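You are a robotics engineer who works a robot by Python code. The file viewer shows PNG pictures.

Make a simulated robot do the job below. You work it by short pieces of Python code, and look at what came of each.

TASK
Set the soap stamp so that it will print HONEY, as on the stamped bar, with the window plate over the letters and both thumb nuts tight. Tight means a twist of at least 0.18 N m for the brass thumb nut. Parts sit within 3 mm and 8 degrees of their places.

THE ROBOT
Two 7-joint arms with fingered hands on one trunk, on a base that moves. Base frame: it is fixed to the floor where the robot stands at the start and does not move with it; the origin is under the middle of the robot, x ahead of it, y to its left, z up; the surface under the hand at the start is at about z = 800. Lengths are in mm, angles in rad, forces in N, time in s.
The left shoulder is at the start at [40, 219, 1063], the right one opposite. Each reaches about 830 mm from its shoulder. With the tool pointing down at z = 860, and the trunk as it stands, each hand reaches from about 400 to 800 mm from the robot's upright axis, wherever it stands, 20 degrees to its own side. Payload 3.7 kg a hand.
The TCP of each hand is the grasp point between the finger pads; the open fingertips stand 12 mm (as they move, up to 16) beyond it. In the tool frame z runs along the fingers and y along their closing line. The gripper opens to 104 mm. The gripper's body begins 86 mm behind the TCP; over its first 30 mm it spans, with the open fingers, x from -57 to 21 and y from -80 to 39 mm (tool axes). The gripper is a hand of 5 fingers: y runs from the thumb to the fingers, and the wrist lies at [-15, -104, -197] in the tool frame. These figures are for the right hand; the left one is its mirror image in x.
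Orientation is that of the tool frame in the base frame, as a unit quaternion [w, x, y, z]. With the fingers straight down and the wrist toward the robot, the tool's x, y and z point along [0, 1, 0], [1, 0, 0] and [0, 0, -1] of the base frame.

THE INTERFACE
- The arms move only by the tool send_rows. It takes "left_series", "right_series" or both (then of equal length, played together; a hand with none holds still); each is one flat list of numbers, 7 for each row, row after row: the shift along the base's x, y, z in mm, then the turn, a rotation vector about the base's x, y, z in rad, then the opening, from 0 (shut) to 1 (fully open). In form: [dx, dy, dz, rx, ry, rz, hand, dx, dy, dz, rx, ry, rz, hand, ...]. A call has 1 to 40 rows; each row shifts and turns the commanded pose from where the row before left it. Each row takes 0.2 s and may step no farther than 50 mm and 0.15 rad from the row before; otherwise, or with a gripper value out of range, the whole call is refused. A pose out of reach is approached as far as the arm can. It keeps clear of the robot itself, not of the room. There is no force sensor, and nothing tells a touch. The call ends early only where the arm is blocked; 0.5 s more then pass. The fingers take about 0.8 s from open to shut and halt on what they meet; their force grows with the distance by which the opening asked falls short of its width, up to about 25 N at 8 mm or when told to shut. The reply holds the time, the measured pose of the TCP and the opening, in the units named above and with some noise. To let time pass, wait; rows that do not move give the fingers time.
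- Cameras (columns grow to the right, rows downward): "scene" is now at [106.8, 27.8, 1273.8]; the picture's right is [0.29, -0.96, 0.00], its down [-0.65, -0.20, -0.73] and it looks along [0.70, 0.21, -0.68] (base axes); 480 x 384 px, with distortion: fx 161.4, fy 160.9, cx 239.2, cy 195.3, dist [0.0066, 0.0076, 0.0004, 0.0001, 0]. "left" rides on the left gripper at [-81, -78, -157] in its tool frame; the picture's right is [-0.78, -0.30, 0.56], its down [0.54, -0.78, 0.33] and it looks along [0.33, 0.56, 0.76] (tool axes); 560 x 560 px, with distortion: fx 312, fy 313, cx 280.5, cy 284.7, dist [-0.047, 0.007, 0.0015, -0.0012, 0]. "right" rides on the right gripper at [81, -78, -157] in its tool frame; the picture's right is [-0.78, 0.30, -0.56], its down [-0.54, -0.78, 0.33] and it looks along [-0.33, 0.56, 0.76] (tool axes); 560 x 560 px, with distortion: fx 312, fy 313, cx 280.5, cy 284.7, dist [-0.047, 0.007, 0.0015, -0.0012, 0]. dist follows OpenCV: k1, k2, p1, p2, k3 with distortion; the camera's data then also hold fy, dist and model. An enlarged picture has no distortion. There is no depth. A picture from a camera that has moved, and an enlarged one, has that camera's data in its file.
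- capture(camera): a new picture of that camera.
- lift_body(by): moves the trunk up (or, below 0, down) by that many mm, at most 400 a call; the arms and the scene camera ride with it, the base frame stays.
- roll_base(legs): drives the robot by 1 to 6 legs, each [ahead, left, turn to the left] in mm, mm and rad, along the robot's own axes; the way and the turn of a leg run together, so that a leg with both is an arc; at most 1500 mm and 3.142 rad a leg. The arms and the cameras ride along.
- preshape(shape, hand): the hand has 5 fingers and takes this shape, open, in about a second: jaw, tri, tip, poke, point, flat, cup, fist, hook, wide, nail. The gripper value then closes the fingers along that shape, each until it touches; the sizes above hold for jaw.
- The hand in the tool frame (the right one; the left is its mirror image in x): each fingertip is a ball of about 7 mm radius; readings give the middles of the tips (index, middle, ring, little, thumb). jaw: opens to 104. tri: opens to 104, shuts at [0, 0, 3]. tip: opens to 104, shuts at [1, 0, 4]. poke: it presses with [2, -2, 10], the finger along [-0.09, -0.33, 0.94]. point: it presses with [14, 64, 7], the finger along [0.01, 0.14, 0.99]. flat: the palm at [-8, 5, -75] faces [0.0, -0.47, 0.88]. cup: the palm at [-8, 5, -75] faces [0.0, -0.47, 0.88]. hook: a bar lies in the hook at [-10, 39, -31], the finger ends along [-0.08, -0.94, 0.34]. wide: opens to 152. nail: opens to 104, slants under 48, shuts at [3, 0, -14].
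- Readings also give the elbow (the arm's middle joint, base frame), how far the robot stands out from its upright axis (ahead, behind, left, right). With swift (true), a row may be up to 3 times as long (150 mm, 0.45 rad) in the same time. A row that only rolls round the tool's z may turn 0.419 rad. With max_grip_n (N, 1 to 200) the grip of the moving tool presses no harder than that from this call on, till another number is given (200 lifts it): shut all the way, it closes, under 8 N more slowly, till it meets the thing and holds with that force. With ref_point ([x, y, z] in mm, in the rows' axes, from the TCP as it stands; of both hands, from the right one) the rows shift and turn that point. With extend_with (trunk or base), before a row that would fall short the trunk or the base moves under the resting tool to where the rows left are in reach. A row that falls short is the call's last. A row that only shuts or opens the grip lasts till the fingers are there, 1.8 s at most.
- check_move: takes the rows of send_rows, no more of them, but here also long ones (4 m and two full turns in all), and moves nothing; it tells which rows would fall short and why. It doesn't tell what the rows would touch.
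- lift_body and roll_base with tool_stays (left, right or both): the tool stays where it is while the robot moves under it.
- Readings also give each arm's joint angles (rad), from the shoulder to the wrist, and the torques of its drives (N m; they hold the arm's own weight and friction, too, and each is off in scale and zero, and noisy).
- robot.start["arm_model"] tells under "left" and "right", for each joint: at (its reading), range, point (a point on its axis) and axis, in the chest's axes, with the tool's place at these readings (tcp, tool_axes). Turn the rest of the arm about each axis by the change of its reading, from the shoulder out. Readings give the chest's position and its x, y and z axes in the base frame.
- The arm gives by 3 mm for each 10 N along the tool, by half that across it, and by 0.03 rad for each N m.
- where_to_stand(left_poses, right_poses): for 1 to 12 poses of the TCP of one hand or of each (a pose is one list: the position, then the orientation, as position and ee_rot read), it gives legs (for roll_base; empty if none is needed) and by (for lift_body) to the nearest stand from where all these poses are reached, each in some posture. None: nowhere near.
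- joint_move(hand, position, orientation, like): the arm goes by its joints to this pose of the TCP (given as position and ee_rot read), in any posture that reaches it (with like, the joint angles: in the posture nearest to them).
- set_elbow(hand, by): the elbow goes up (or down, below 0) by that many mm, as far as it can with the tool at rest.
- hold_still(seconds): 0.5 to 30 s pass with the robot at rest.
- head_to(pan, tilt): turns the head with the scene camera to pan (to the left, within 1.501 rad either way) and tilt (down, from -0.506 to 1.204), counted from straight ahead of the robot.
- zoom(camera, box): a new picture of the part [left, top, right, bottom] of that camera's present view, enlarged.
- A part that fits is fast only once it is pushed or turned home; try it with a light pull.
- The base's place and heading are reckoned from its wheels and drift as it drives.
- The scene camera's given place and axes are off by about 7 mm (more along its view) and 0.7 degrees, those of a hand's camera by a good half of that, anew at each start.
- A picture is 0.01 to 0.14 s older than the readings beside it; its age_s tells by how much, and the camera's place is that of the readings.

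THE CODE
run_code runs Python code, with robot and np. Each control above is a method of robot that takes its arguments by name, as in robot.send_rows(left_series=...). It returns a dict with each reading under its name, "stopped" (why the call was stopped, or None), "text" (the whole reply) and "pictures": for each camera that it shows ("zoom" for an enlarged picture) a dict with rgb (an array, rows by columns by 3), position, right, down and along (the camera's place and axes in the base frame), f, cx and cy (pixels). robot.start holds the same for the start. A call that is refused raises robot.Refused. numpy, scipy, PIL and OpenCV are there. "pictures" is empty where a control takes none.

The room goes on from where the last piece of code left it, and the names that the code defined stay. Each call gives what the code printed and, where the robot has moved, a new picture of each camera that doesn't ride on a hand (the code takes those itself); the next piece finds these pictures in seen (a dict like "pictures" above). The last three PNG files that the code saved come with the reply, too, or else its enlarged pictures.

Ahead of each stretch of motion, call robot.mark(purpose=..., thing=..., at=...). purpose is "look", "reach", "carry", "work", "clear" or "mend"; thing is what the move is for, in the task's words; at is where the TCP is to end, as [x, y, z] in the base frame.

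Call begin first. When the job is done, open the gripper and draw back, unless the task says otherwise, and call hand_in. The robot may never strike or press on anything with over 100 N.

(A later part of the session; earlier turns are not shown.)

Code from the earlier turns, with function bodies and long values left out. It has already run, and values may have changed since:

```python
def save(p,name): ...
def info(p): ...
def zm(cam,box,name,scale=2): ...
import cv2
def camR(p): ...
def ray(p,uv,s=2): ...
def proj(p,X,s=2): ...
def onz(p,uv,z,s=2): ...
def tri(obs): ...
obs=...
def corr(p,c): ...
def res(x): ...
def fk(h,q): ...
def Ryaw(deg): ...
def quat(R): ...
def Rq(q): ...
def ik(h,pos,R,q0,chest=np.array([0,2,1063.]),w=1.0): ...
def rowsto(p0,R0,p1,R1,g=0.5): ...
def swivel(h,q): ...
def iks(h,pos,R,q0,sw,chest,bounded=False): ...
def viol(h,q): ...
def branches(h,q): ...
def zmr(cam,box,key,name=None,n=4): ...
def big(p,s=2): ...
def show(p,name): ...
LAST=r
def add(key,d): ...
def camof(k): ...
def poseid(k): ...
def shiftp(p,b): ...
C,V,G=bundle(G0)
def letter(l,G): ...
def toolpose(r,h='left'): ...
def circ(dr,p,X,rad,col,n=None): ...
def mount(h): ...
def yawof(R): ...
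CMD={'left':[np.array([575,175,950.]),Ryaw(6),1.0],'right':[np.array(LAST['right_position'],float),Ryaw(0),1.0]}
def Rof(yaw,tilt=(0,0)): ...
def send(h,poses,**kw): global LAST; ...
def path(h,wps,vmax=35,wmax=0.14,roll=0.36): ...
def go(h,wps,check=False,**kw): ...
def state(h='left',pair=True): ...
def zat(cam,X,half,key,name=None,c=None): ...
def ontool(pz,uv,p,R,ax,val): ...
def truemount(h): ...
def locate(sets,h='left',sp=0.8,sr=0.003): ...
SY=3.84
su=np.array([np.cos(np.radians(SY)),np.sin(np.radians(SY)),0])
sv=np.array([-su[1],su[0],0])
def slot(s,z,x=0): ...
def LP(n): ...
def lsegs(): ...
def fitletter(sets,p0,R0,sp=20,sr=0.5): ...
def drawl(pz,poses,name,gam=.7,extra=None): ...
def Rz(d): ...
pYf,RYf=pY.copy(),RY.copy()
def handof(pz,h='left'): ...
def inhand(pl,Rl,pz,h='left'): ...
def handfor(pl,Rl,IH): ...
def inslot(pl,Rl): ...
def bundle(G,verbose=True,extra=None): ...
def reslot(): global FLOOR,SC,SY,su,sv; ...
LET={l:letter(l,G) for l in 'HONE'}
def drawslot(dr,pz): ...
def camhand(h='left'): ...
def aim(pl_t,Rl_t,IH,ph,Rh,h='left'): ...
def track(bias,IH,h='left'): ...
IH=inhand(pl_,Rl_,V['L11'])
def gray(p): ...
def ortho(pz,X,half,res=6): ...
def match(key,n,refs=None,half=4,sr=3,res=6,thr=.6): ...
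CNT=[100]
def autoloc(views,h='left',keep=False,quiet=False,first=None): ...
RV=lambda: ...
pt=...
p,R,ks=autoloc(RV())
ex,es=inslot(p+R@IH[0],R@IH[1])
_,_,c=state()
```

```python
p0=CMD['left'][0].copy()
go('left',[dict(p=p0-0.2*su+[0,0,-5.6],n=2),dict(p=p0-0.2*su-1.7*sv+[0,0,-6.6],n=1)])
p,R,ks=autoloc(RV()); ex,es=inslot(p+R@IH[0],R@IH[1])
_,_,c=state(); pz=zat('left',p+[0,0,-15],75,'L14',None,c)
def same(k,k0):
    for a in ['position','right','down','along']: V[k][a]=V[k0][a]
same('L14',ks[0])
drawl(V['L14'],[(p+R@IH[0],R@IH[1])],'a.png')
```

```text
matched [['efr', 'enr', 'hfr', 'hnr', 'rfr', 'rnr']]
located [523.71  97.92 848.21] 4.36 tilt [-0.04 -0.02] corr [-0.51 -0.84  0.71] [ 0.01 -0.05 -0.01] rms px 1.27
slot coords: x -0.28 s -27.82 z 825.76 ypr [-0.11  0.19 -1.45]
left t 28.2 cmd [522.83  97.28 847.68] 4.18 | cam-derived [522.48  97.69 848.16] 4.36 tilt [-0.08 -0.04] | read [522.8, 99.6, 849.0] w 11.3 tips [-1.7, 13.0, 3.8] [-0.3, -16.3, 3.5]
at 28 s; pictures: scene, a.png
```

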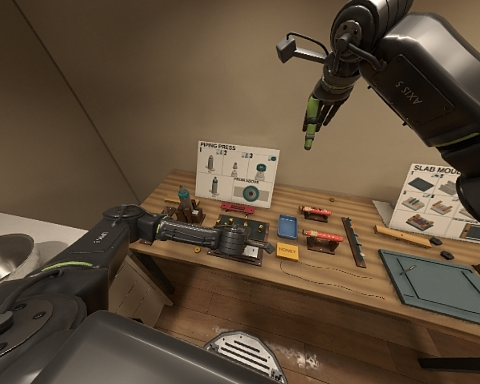

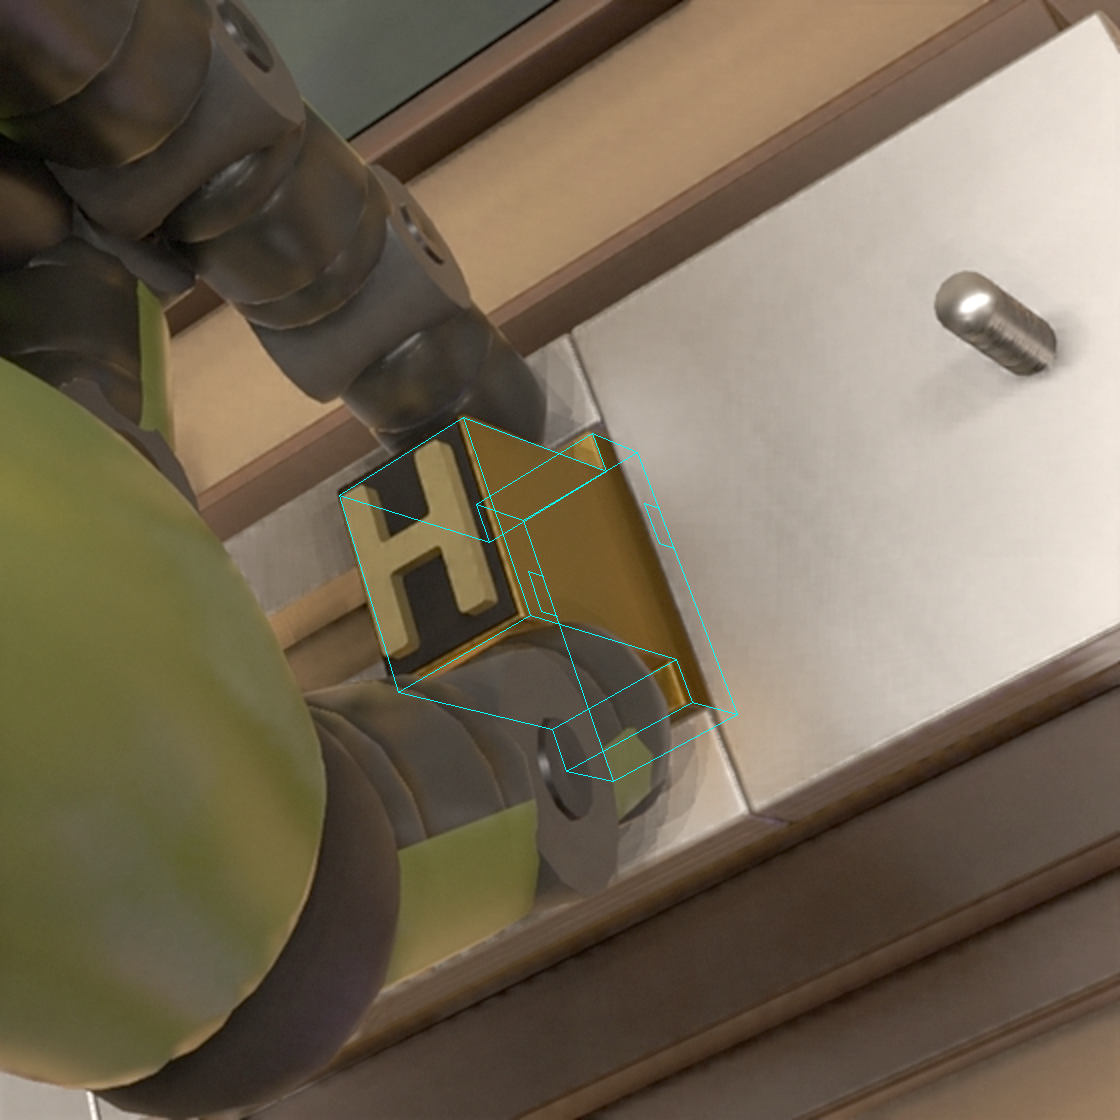

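```python
robot.mark(purpose='clear',thing='letter H',at=[float(x) for x in CMD['left'][0]+[0,0,30]])
p0=CMD['left'][0].copy()
go('left',[dict(g=.27,n=1),dict(p=p0+[0,0,10],g=.29,n=1),dict(p=p0+[0,0,28],n=1)])
cO=LET['O'][0]
def pickpos(cen,yaw,z): return np.array([cen[0],cen[1],z])+Rz(yaw)@[2.5,0,0]
robot.mark(purpose='reach',thing='letter O',at=[float(x) for x in pickpos(cO,11.5,834)])
tg=pickpos(cO,11.5,857)+[-.6,-.5,1]
go('left',[dict(p=p0+[12,14,33],n=1),dict(p=tg+[-8,-9,12],yaw=11.5,n=3),dict(p=tg,n=2)])
p,R,c=state(); zat('left',[605,185,825],100,'L15','a.png',c); zat('left',slot(-25,840),60,'L15b','b.png',c)
```

```text
left t 32.2 cmd [611.08 200.52 858.  ] 11.5 | cam-derived [612.68 201.18 855.35] 11.31 tilt [-0.16  0.04] | read [611.2, 199.8, 855.7] w 29.5 tips [0.1, 21.8, 3.7] [0.4, -23.1, 3.0]
at 32 s; pictures: scene, a.png, b.png
```

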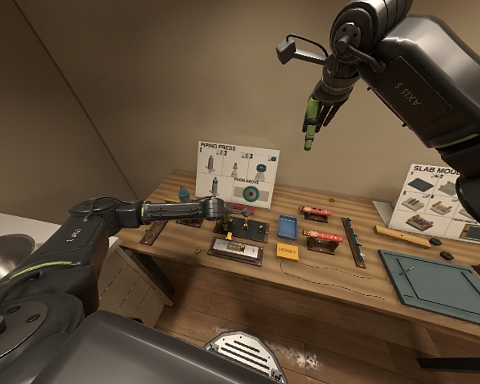

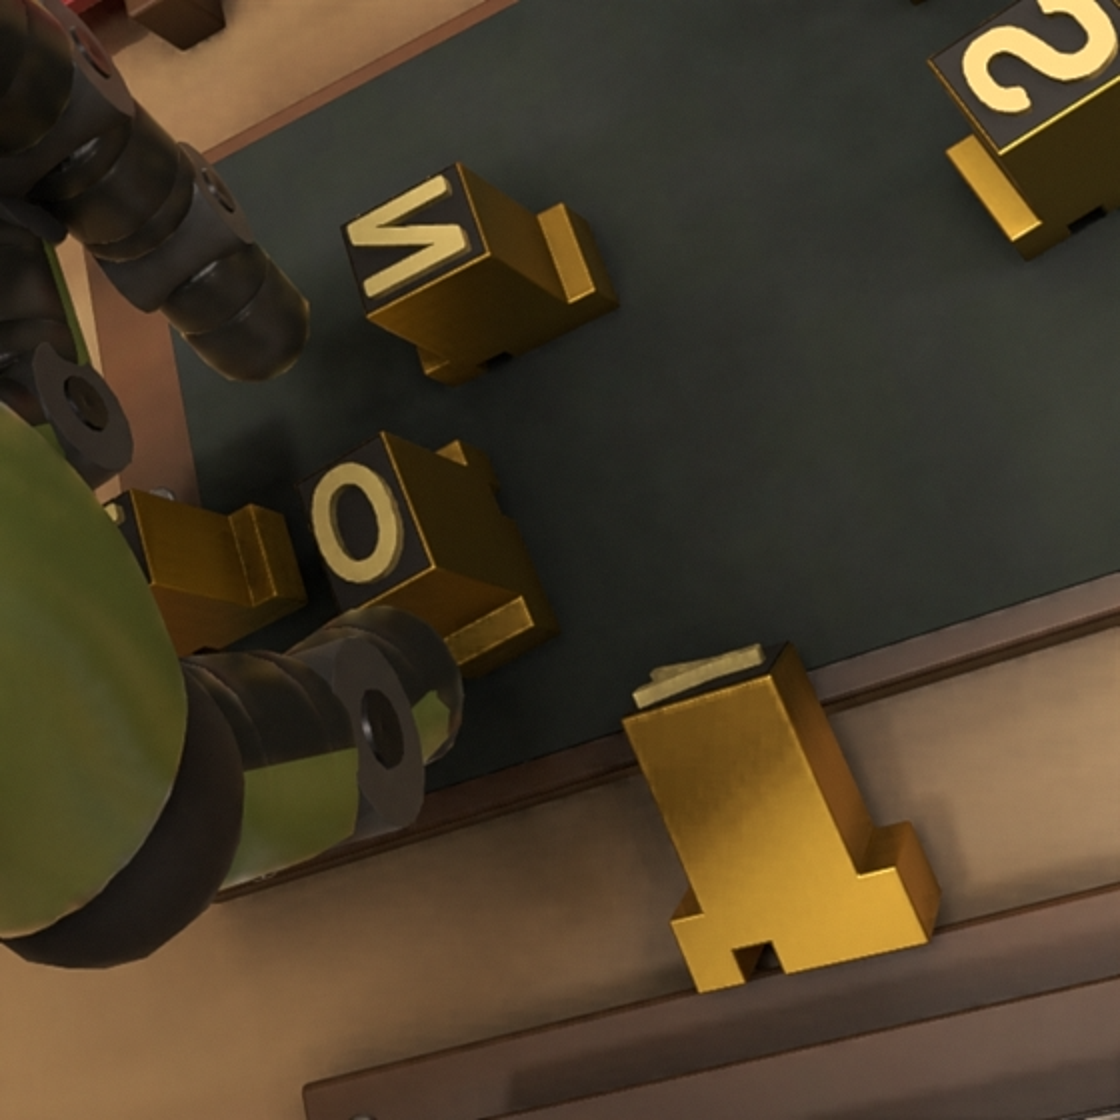

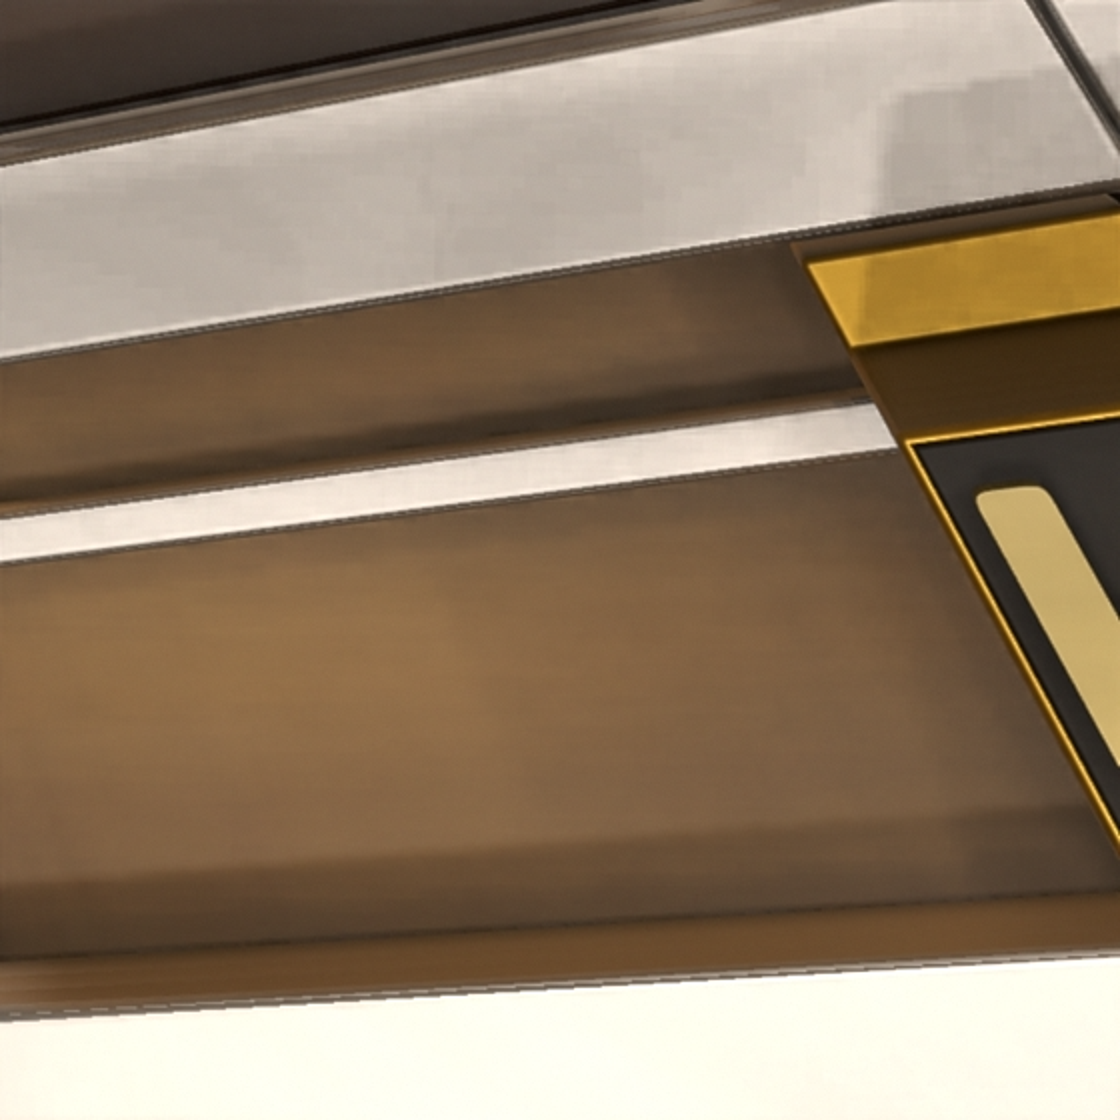

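```python
d=dict(Nfl=(340,226),Nfr=(459,162),Nnr=(489,254),Nnl=(368,318),Ofl=(296,484),Ofr=(385,432),Onr=(434,567))
ph,Rh=locate([('L15',d)]); add('L15',d)
YOBS=[('L6c',dict(tfl=(415,464),tnl=(584,373),snl=(689,613),onl=(731,594),bnl=(765,680),tnr=(648,372),onr=(790,585),bnr=(826,663))),
 ('L15',dict(tfl=(622,719),tnl=(772,674),tnr=(791,642),snl=(860,876),onl=(894,868),bnl=(928,941),onr=(909,820),bnr=(942,891),sfl=(705,913),ofl=(672,921),bfl=(699,993)))]
same('L6c','L6b')
pYf,RYf=fitletter([(V[k],dd) for k,dd in YOBS],pYf,RYf); print(RYf)
off=CMD['left'][0]-ph; print(off)
tg=pickpos(cO,11.5,834)+0.5*off+0.5*np.array([-.7,-.4,1.2]); print(tg)
go('left',[dict(p=tg+[0,0,9],g=.26,n=2),dict(p=tg,n=2),dict(g=0,n=1)],max_grip_n=6)
robot.mark(purpose='carry',thing='letter O',at=[float(x) for x in slot(-14,847)])
go('left',[dict(p=tg+[0,0,8],n=1),dict(p=tg+[0,0,22],n=1)])
p,R,c=state(); zat('left',p+[0,0,-8],60,'L16','a.png',c)
```

```text
located [612.1  201.21 855.92] 11.37 tilt [-0.17  0.06] corr [-0.18  0.19 -0.67] [-0.04 -0.03 -0.03] rms px 0.8
letter at [559.74 171.13 808.04] ypr [92.63  0.4  67.8 ] rms 1.64 sd [0.08 0.09 0.2 ] [0.49 0.37 0.21]
[[-0.05 -0.38  0.92]
 [ 1.   -0.01  0.05]
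 [-0.01  0.93  0.38]]
[-1.03 -0.69  2.08]
[610.81 200.48 835.64]
left t 35.6 cmd [610.81 200.48 857.64] 11.5 | cam-derived [610.01 203.48 858.6 ] 11.41 tilt [-0.19  0.08] | read [609.3, 201.7, 858.8] w 14.2 tips [-1.5, 13.0, 3.6] [-1.0, -14.1, 3.1]
at 36 s; pictures: scene, a.png
```

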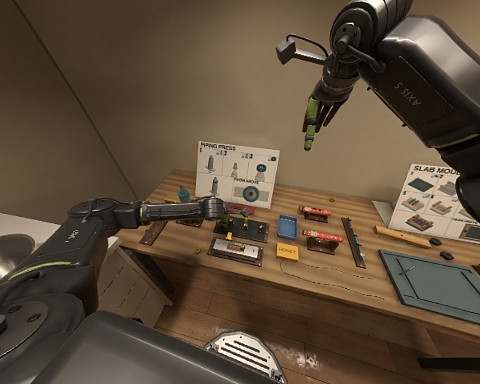

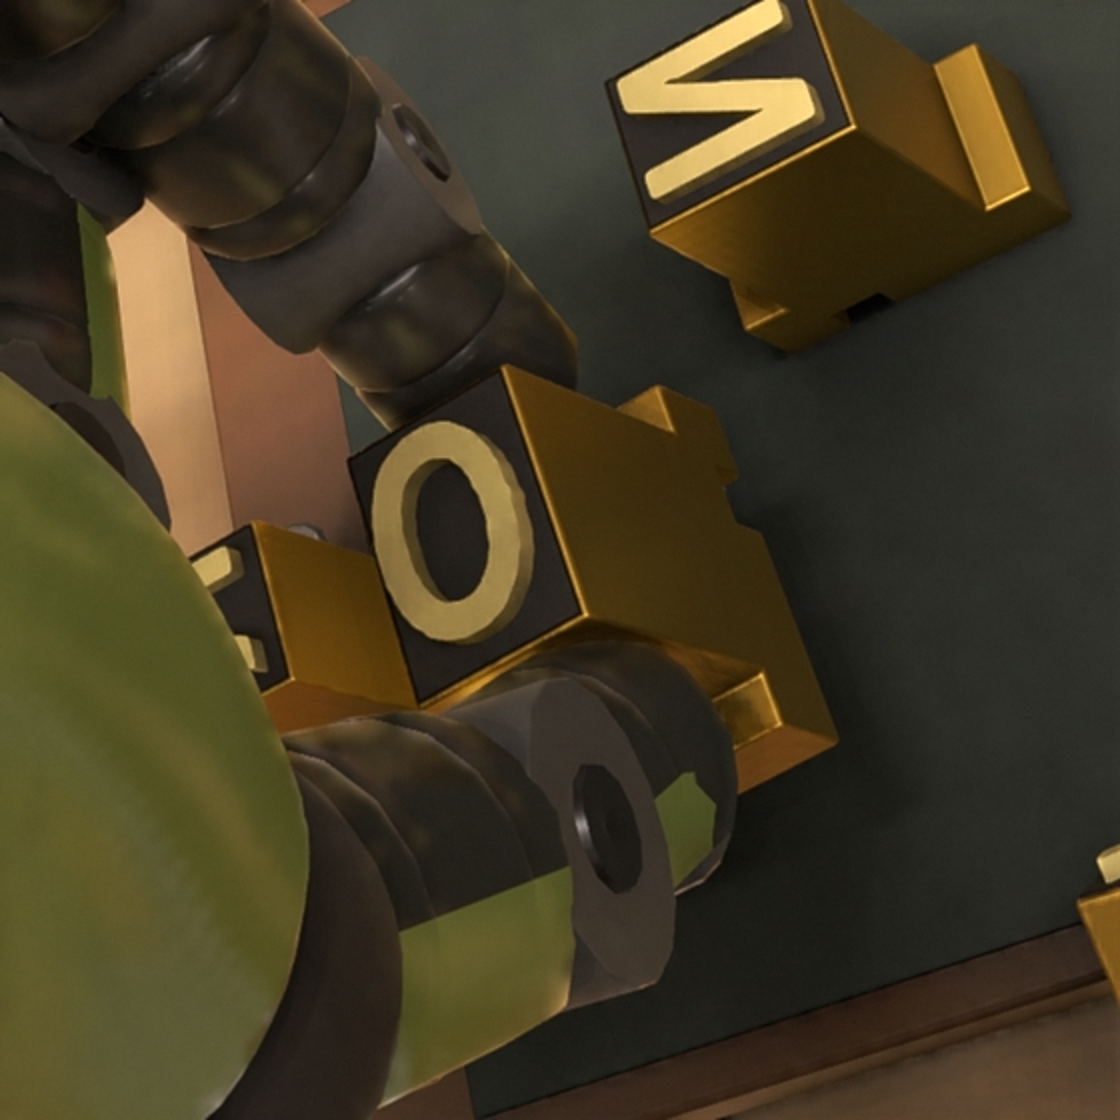

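```python
ph,Rh=handof(V['L16'])
pl_,Rl_=fitletter([(V['L16'],dict(tfl=(348,459),tfr=(504,366),tnr=(586,615),tnl=(420,708),ofr=(661,386),sfr=(671,430),snr=(765,671),onr=(781,725),bnr=(837,742),bfr=(718,414)))],ph+Rh@[0,-2.5,22.6],Rz(11.4),sp=1)
IH=inhand(pl_,Rl_,V['L16'])
pt,Rt=handfor(slot(-11.5,837.5),Rz(SY),IH); pt=pt+[-1,0,.8]; print(pt,yawof(Rt))
p0=CMD['left'][0].copy()
go('left',[dict(p=p0+[-3,-3,14],n=1),dict(p=p0+[-12,-11,20],n=1),dict(p=pt+[12,14,17],yaw=yawof(Rt),n=3),dict(p=pt+[2,4,13],n=1),dict(p=pt+[0,1,5],n=1),dict(p=pt,n=2)])
p,R,ks=autoloc(RV()); ex,es=inslot(p+R@IH[0],R@IH[1])
_,_,c=state(); pz=zat('left',p+[0,0,-15],75,'L17','a.png',c); same('L17',ks[0])
```

```text
letter at [608.27 201.4  835.42] ypr [ 9.7  -0.07 -0.72] rms 2.4 sd [0.18 0.25 0.49] [0.25 0.23 0.26]
in hand [-1.74 -2.05 23.18] ypr [-1.7  -0.24 -0.83]
[520.55 115.01 861.5 ] 5.623113054260543
matched [['efr', 'enr', 'hfr', 'hnr', 'rfr', 'rnr']]
located [519.58 112.94 860.6 ] 5.71 tilt [-0.06  0.26] corr [-0.7  -0.85  0.22] [ 0.02 -0.05  0.02] rms px 1.11
slot coords: x -2.03 s -13.66 z 837.41 ypr [ 0.09 -0.19 -0.57]
left t 37.8 cmd [520.55 115.01 861.5 ] 5.62 | cam-derived [518.6  112.6  860.03] 5.71 tilt [-0.09  0.21] | read [519.6, 113.7, 861.2] w 13.6 tips [-1.5, 13.0, 3.6] [-1.7, -15.4, 3.1]
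at 38 s; pictures: scene, a.png
```

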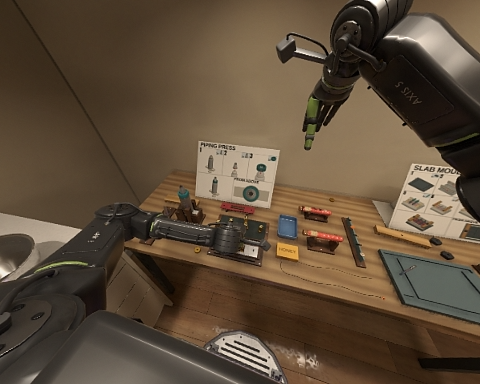

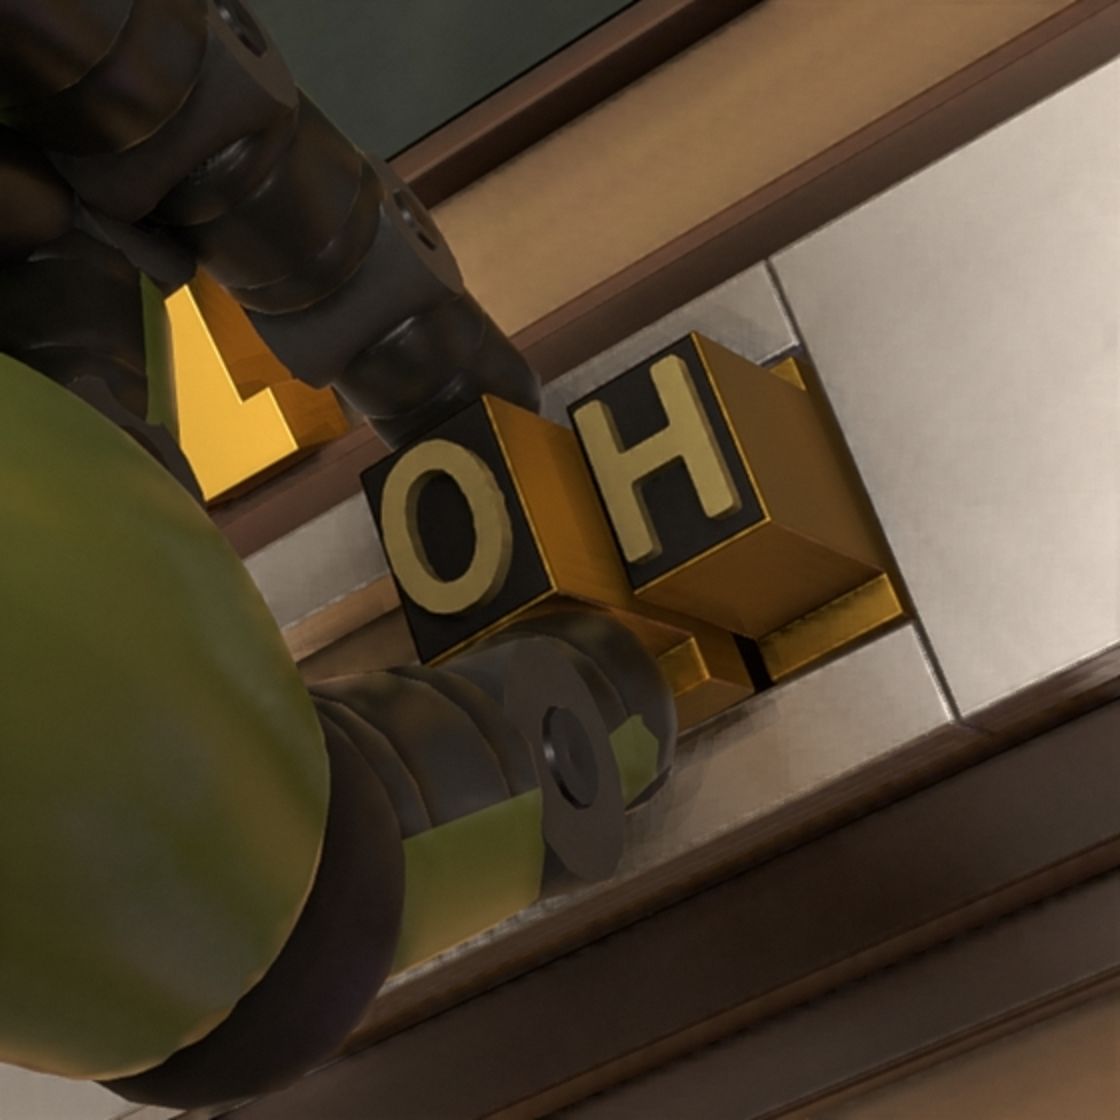

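```python
print('H'); pH,RH=fitletter([(V['L17'],dict(tfl=(567,407),tfr=(695,332),tnr=(768,518),tnl=(635,595),ofr=(794,357),sfr=(806,390),snr=(885,573),onr=(904,614),onl=(772,682),snl=(757,640)))],slot(-28,825),Rz(SY),sp=1); inslot(pH,RH)
print('O'); pl_,Rl_=fitletter([(V['L17'],dict(tfl=(360,473),tfr=(485,394),tnr=(556,591),snr=(693,637),onr=(710,679),bnr=(754,691)))],p+R@IH[0],R@IH[1],sp=.6,sr=.04); inslot(pl_,Rl_); IH=inhand(pl_,Rl_,V['L17'])
print('err',p-CMD['left'][0])
pt,yt=aim(slot(-12.5,834),Rz(SY),IH,p,R); pt=pt+[-.6,-.6,0]; print(pt,yt)
go('left',[dict(p=pt,yaw=yt,n=2),dict(n=1)])
p,R,ks=autoloc(RV()); ex,es=inslot(p+R@IH[0],R@IH[1]); print('err',p-CMD['left'][0])
```

```text
H
letter at [520.59  97.47 825.22] ypr [ 4.68 -0.09  0.61] rms 1.4 sd [0.21 0.23 0.56] [0.38 0.32 0.33]
slot coords: x -0.07 s -27.47 z 825.22 ypr [ 0.77 -0.09  0.61]
O
letter at [517.89 110.92 837.42] ypr [ 5.47 -0.4  -0.01] rms 0.55 sd [0.18 0.24 0.44] [0.38 0.33 0.4 ]
slot coords: x -1.84 s -13.87 z 837.42 ypr [ 1.55 -0.4  -0.01]
in hand [-2.02 -1.93 23.24] ypr [-0.24 -0.43 -0.28]
err [-0.98 -2.06 -0.9 ]
[521.82 115.92 858.15] 4.066234850439866
matched [['efr', 'enr', 'hfr', 'hnr', 'rfr', 'rnr']]
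located [521.79 114.11 857.83] 4.33 tilt [-0.17 -0.19] corr [-0.04 -0.19 -0.82] [-0.04  0.08  0.04] rms px 1.11
slot coords: x 0.28 s -13.06 z 834.60 ypr [ 0.17 -0.25 -0.46]
err [-0.02 -1.81 -0.32]
at 39 s; pictures: scene, 155_zoom.png
```

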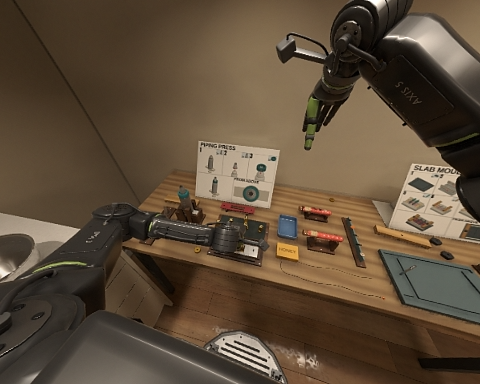

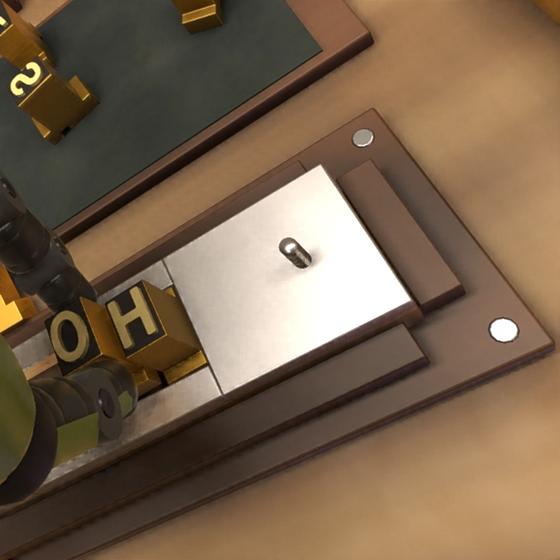

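```python
def look(key,name='a.png',views=None,dz=-15,half=75):
    p,R,ks=autoloc(views or RV(),quiet=True); ex,es=inslot(p+R@IH[0],R@IH[1]); print('err',p-CMD['left'][0],'w',LAST['left_gripper_width'])
    zat('left',p+[0,0,dz],half,key); same(key,ks[0]); drawl(V[key],[(p+R@IH[0],R@IH[1])],name); return p,R,ex,es,(p+R@IH[0])[2]
go('left',[dict(p=CMD['left'][0]-0.2*su+[0,0,-4],n=2)])
p,R,ex,es,ez=look('L18')
if ez<831.6 and abs(ex)<1:
    p0=CMD['left'][0].copy(); dz=825.4-ez
    go('left',[dict(p=p0-.5*ex*su+[0,0,dz+.8],n=2),dict(p=p0-.5*ex*su+(-15-es)*sv+[0,0,dz],n=1)])
    p,R,ex,es,ez=look('L19','b.png')
```

```text
located [521.14 115.87 853.45] 4.34 tilt [-0.1  -0.09] corr [ 0.42 -0.34  0.24] [-0.03  0.05 -0.06] rms px 0.67
slot coords: x -0.23 s -11.22 z 830.22 ypr [ 0.19 -0.32 -0.36]
err [-0.48 -0.04 -0.7 ] w 13.1
located [521.86 112.42 848.57] 4.4 tilt [-0.13 -0.05] corr [ 0.29 -0.54  0.17] [-0.    0.04 -0.07] rms px 0.7
slot coords: x 0.25 s -14.69 z 825.34 ypr [ 0.24 -0.31 -0.32]
err [-0.13  0.28 -0.76] w 13.8
at 41 s; pictures: scene, a.png, b.png
```

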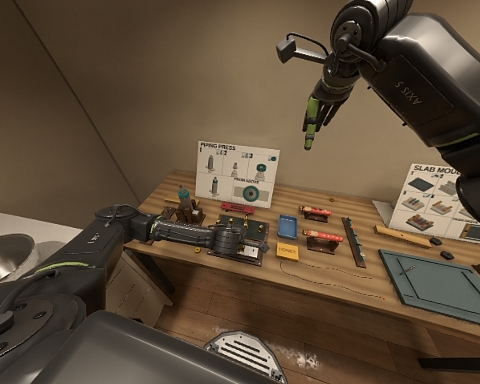

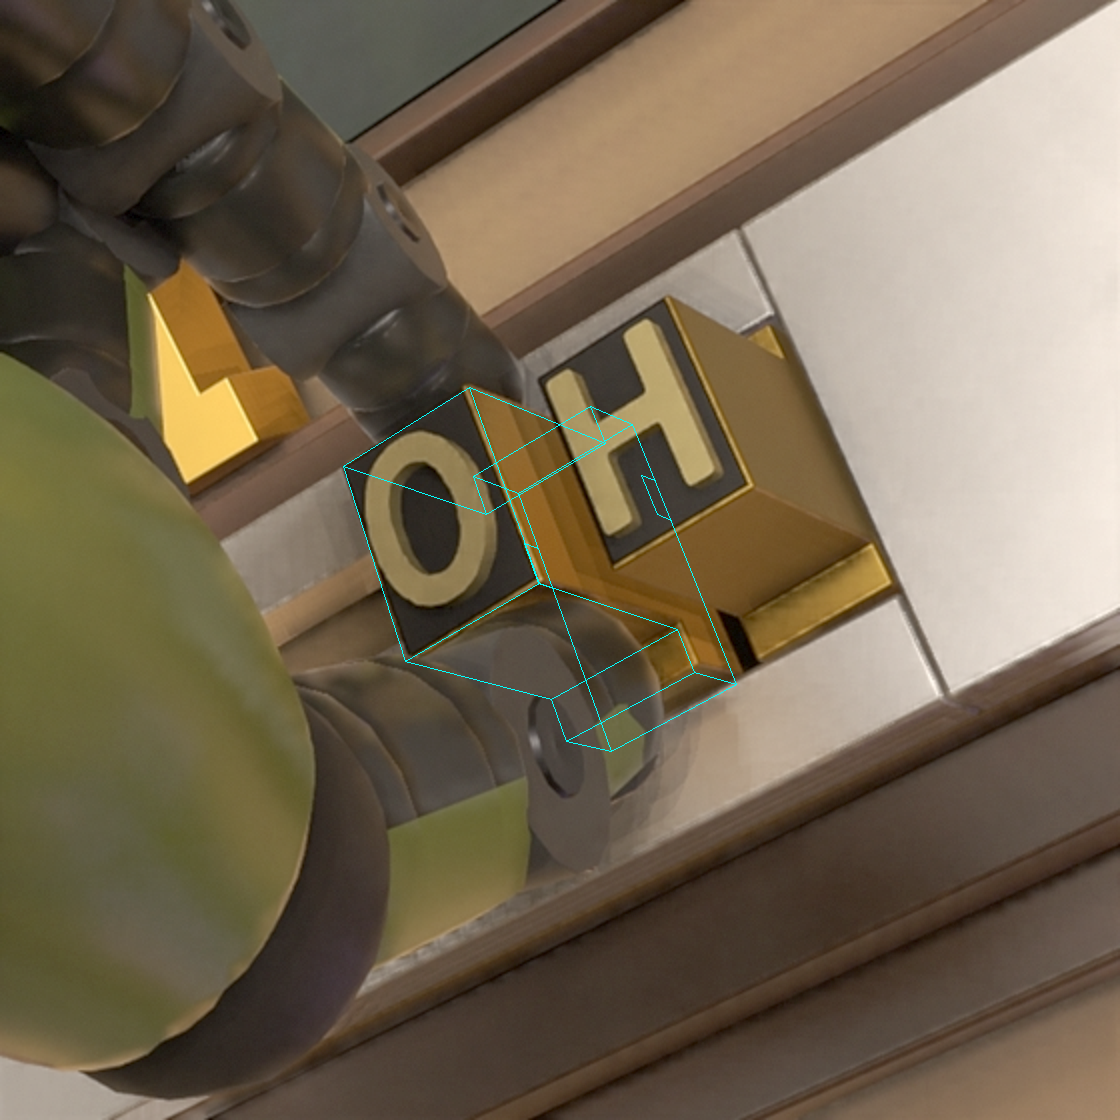

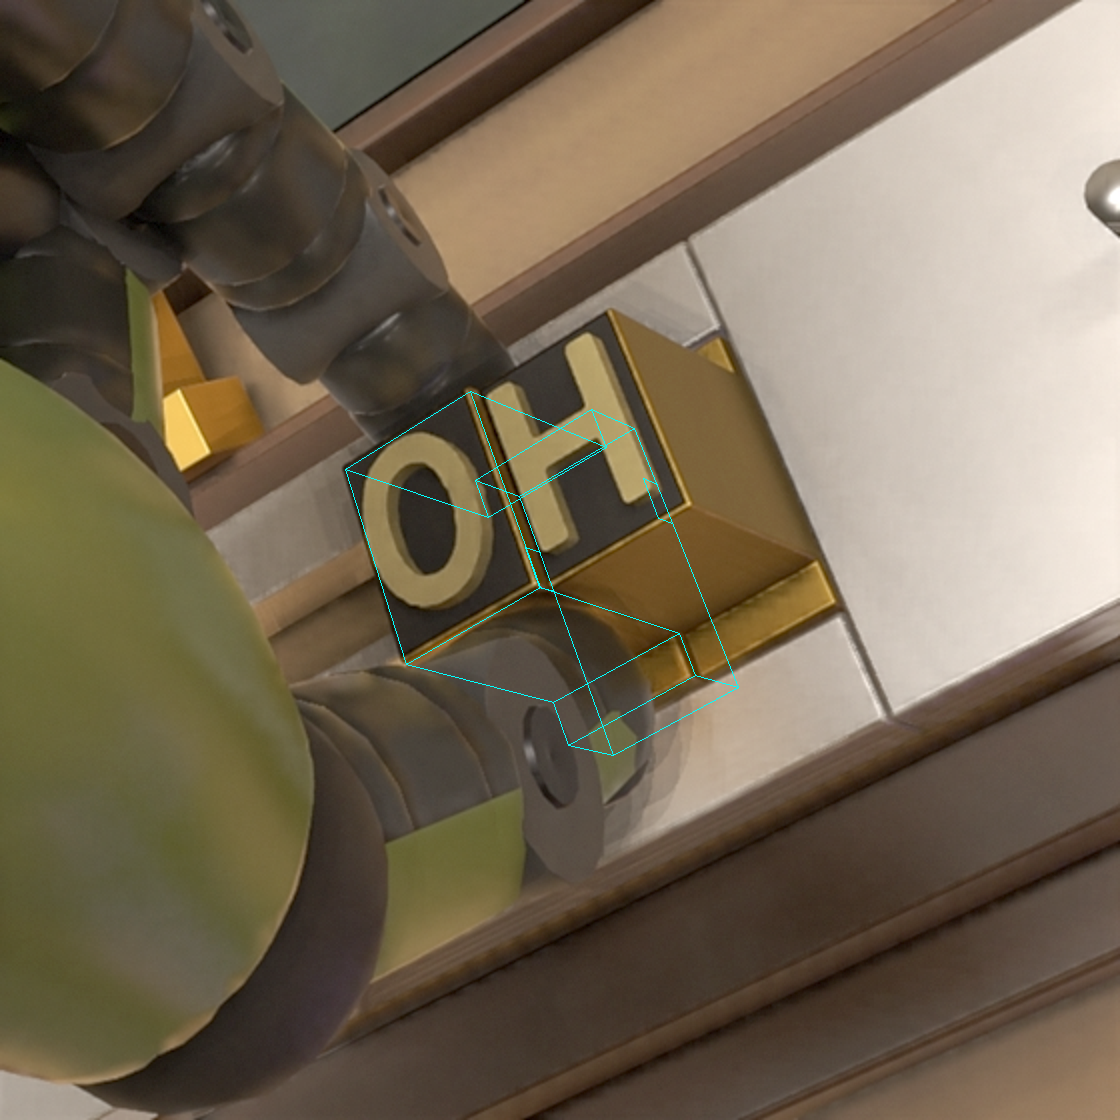

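```python
robot.mark(purpose='clear',thing='letter O',at=[float(x) for x in CMD['left'][0]+[0,0,30]])
p0=CMD['left'][0].copy()
cN=LET['N'][0]
for yw in [96.4,-83.6]:
    go('left',[dict(p=p0+[0,0,30],n=1),dict(p=pickpos(cN,yw,870),yaw=yw,n=6),dict(p=pickpos(cN,yw,833),n=1)],check=True)
cE=LET['E'][0]
go('left',[dict(p=p0+[0,0,30],n=1),dict(p=slot(0,870),yaw=-176,n=6),dict(p=slot(0,846),n=1)],check=True)
ch=np.array(LAST['chest position']); q=np.array(LAST['left_joint angles']); print(swivel('left',q))
for yw in [30,60,80,96.4]:
    q,e=iks('left',pickpos(cN,yw,833),Ryaw(yw),q,75,ch); print(yw,q,viol('left',q),round(e,1))
```

```text
every row is in reach
left fingertips at the last pose, as now bent (base frame): [[639.0, 204.0, 828.0], [632.0, 186.0, 890.0], [616.0, 183.0, 897.0], [604.0, 181.0, 903.0], [643.0, 175.0, 829.0]]
every row is in reach
left fingertips at the last pose, as now bent (base frame): [[641.0, 171.0, 828.0], [648.0, 189.0, 890.0], [665.0, 192.0, 897.0], [677.0, 194.0, 903.0], [638.0, 200.0, 829.0]]
every row is in reach
left fingertips at the last pose, as now bent (base frame): [[504.0, 125.0, 841.0], [522.0, 117.0, 903.0], [524.0, 100.0, 910.0], [526.0, 88.0, 916.0], [533.0, 127.0, 842.0]]
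79.66836777195086
30 [ 0.98  0.61 -1.34  1.63  0.44 -1.46  1.58] [] 0.0
60 [ 1.05  0.45 -1.39  1.45  0.54 -1.75  2.01] [] 0.0
80 [ 1.09  0.34 -1.4   1.26  0.66 -1.87  2.26] [] 0.0
96.4 [ 1.13  0.26 -1.4   1.08  0.77 -1.93  2.45] [] 0.0
at 41 s; pictures: scene
```

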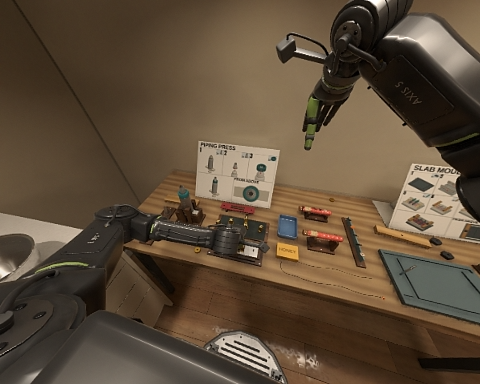

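```python
go('left',[dict(g=.27,n=1),dict(p=p0+[0,0,10],g=.29,n=1),dict(p=p0+[0,0,27],n=1)])
robot.mark(purpose='reach',thing='letter N',at=[float(x) for x in pickpos(cN,96.4,834)])
tg=pickpos(cN,96.4,858)
go('left',[dict(p=p0+[6,4,33],yaw=10,n=1),dict(p=tg+[-4,-3,12],yaw=90,n=10),dict(p=tg+[0,0,4],yaw=96.4,n=1),dict(p=tg,n=1),dict(n=1)])
p,R,c=state(); save(c,'b.png'); zat('left',[630,190,830],105,'L20','a.png',c)
```

```text
left t 45.9 cmd [641.   189.67 858.  ] 96.4 | cam-derived [641.09 192.23 857.31] 96.33 tilt [-0.16 -0.27] | read [639.6, 190.0, 858.3] w 28.1 tips [0.1, 21.4, 4.6] [0.1, -23.0, 3.2]
at 46 s; pictures: scene, b.png, a.png
```

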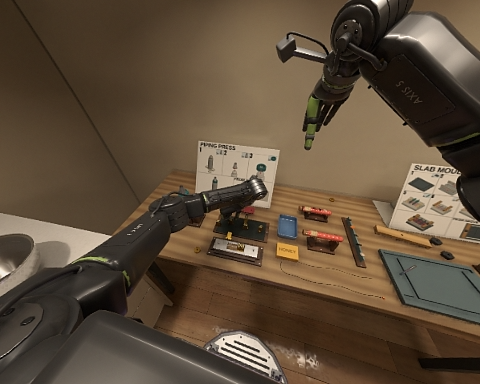

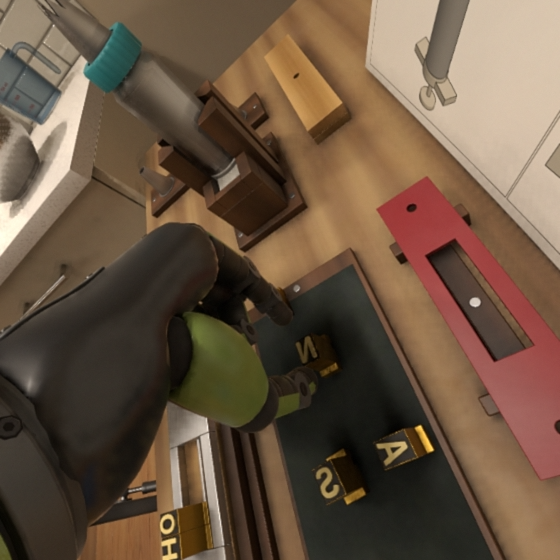

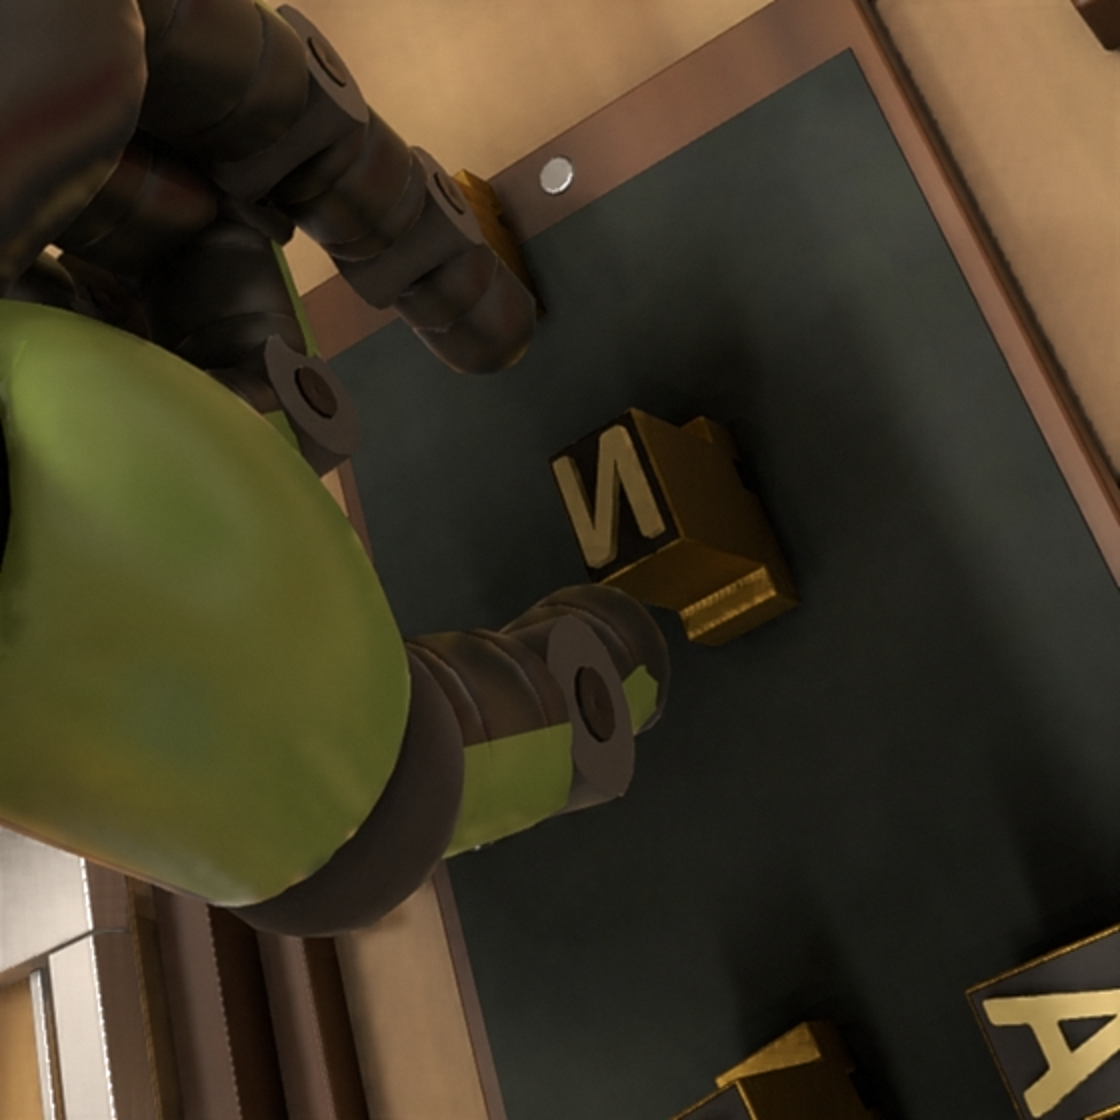

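```python
add('L20',dict(Nnl=(548,461),Nfl=(633,408),Nfr=(681,538),enl=None) if False else dict(Nnl=(548,461),Nfl=(633,408),Nfr=(681,538),efl=(93,930)))
zat('left',G['phl']*.6+G['phr']*.4,125,'L20b','a.png',c)
d={}
for n in ['pfl','pnl','phl','wfl','wnl','wfr','wnr','pnr','phr']:
    m=match('L20b',n,sr=5); print(n,m,proj(V['L20b'],G[n]))
    if m: d[n]=m[0]
add('L20b',d)
bundle(G); reslot()
LET={l:letter(l,G) for l in 'NE'}; print(LET); print(letter('p',G),letter('w',G),G['phl'],G['phr'],G['mfr'])
```

```text
pfl ((np.float64(507.63426923576924), np.float64(115.74988803780349)), 0.9025720357894897) [[487.47 139.88]]
pnl None [[266.15 284.39]]
phl ((np.float64(439.79819487870054), np.float64(252.86598533973068)), 0.8458560109138489) [[420.54 276.34]]
wfl ((np.float64(629.2596702785498), np.float64(384.3183077230442)), 0.9115539789199829) [[608.  409.3]]
wnl ((np.float64(496.7331685734018), np.float64(459.76995303691723)), 0.9117057919502258) [[475.77 484.02]]
wfr ((np.float64(988.0014911129191), np.float64(850.7402933615556)), 0.832984983921051) [[960.45 877.94]]
wnr ((np.float64(813.8218537439219), np.float64(918.8423553543432)), 0.8389305472373962) [[788.57 945.83]]
pnr None [[1000.51 1483.94]]
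phr None [[1111.74 1247.64]]
left [-3.68 -0.99  2.45] [ 0.01 -0.39 -0.17] sd [1.29 0.9  1.68] [0.1  0.08 0.1 ]
right [-1.83 -0.25 -0.14] [-0.02 -0.24 -0.11] sd [1.66 1.34 1.76] [0.14 0.15 0.14]
scene [ -2.04  -1.01 -17.55] [ 0.03  0.66 -0.3 ] sd [1.6  1.94 1.9 ] [0.13 0.16 0.14]
rms 0.7240275134692601 pose noise rms [0.35 0.28 0.2  0.04 0.04 0.04]
slot [519.7  127.71 832.64] 3.8386372172809673 [array([27.6 , 69.96]), array([ 45.15, 179.68]), array([45.61, 70.97])]
{'N': (array([642.08, 190.  , 841.62]), np.float64(6.260696069661902), np.float64(13.140969423206272), np.float64(17.421814062665664)), 'E': (array([644.72,  48.  , 841.61]), np.float64(-21.661971370217906), np.float64(17.459433852318597), np.float64(13.1233315744052))}
(array([741.67, 187.7 , 822.24]), np.float64(3.7459958980911683), np.float64(39.831778210079996), np.float64(175.9384762286354)) (array([742.  , 187.6 , 822.25]), np.float64(3.9630682107503308), np.float64(19.233693497035464), np.float64(72.12636765586537)) [737.33 259.98 822.27] [746.9  115.82 822.31] [697.23  28.99 811.38]
at 46 s; pictures: a.png
```

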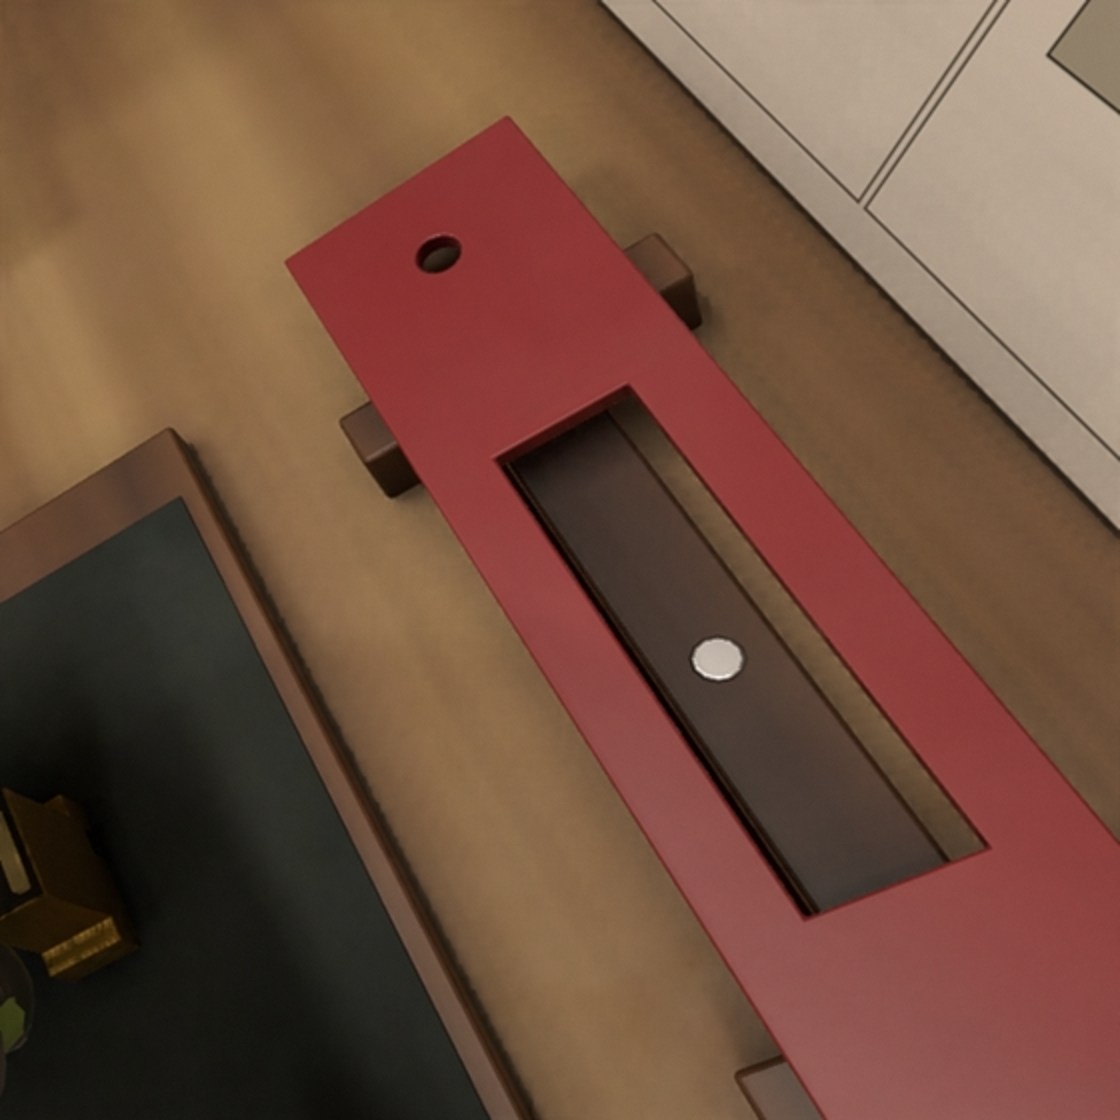

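```python
ph,Rh=handof(V['L20']); print(ph,yawof(Rh),CMD['left'][0])
cN=LET['N'][0]
def pickpos(cen,yaw,z): return np.array([cen[0],cen[1],z])+Rz(yaw)@[1.5,0,0]
off=CMD['left'][0]-ph
tg=pickpos(cN,96.3,833.6)+0.5*off+[0,0,.5]; print(tg)
go('left',[dict(p=tg+[0,0,10],g=.26,n=2),dict(p=tg,n=2),dict(g=0,n=1)],max_grip_n=6)
robot.mark(purpose='carry',thing='letter N',at=[float(x) for x in slot(-1,847)])
go('left',[dict(p=tg+[0,0,8],n=1),dict(p=tg+[0,0,22],n=1)])
p,R,c=state(); pz=zat('left',p+[0,0,-8],60,'L21',None,c); big(pz).point(lambda v:int(255*(v/255)**.6)).save('a.png')
```

```text
[640.63 191.91 857.59] 96.46309174195919 [641.   189.67 858.  ]
[642.11 190.37 834.3 ]
left t 49.4 cmd [642.11 190.37 856.3 ] 96.4 | cam-derived [640.76 192.4  856.36] 96.42 tilt [-0.14 -0.29] | read [641.0, 192.0, 854.9] w 18.6 tips [-0.5, 15.0, 3.5] [-0.3, -14.0, 2.2]
at 49 s; pictures: scene, a.png
```

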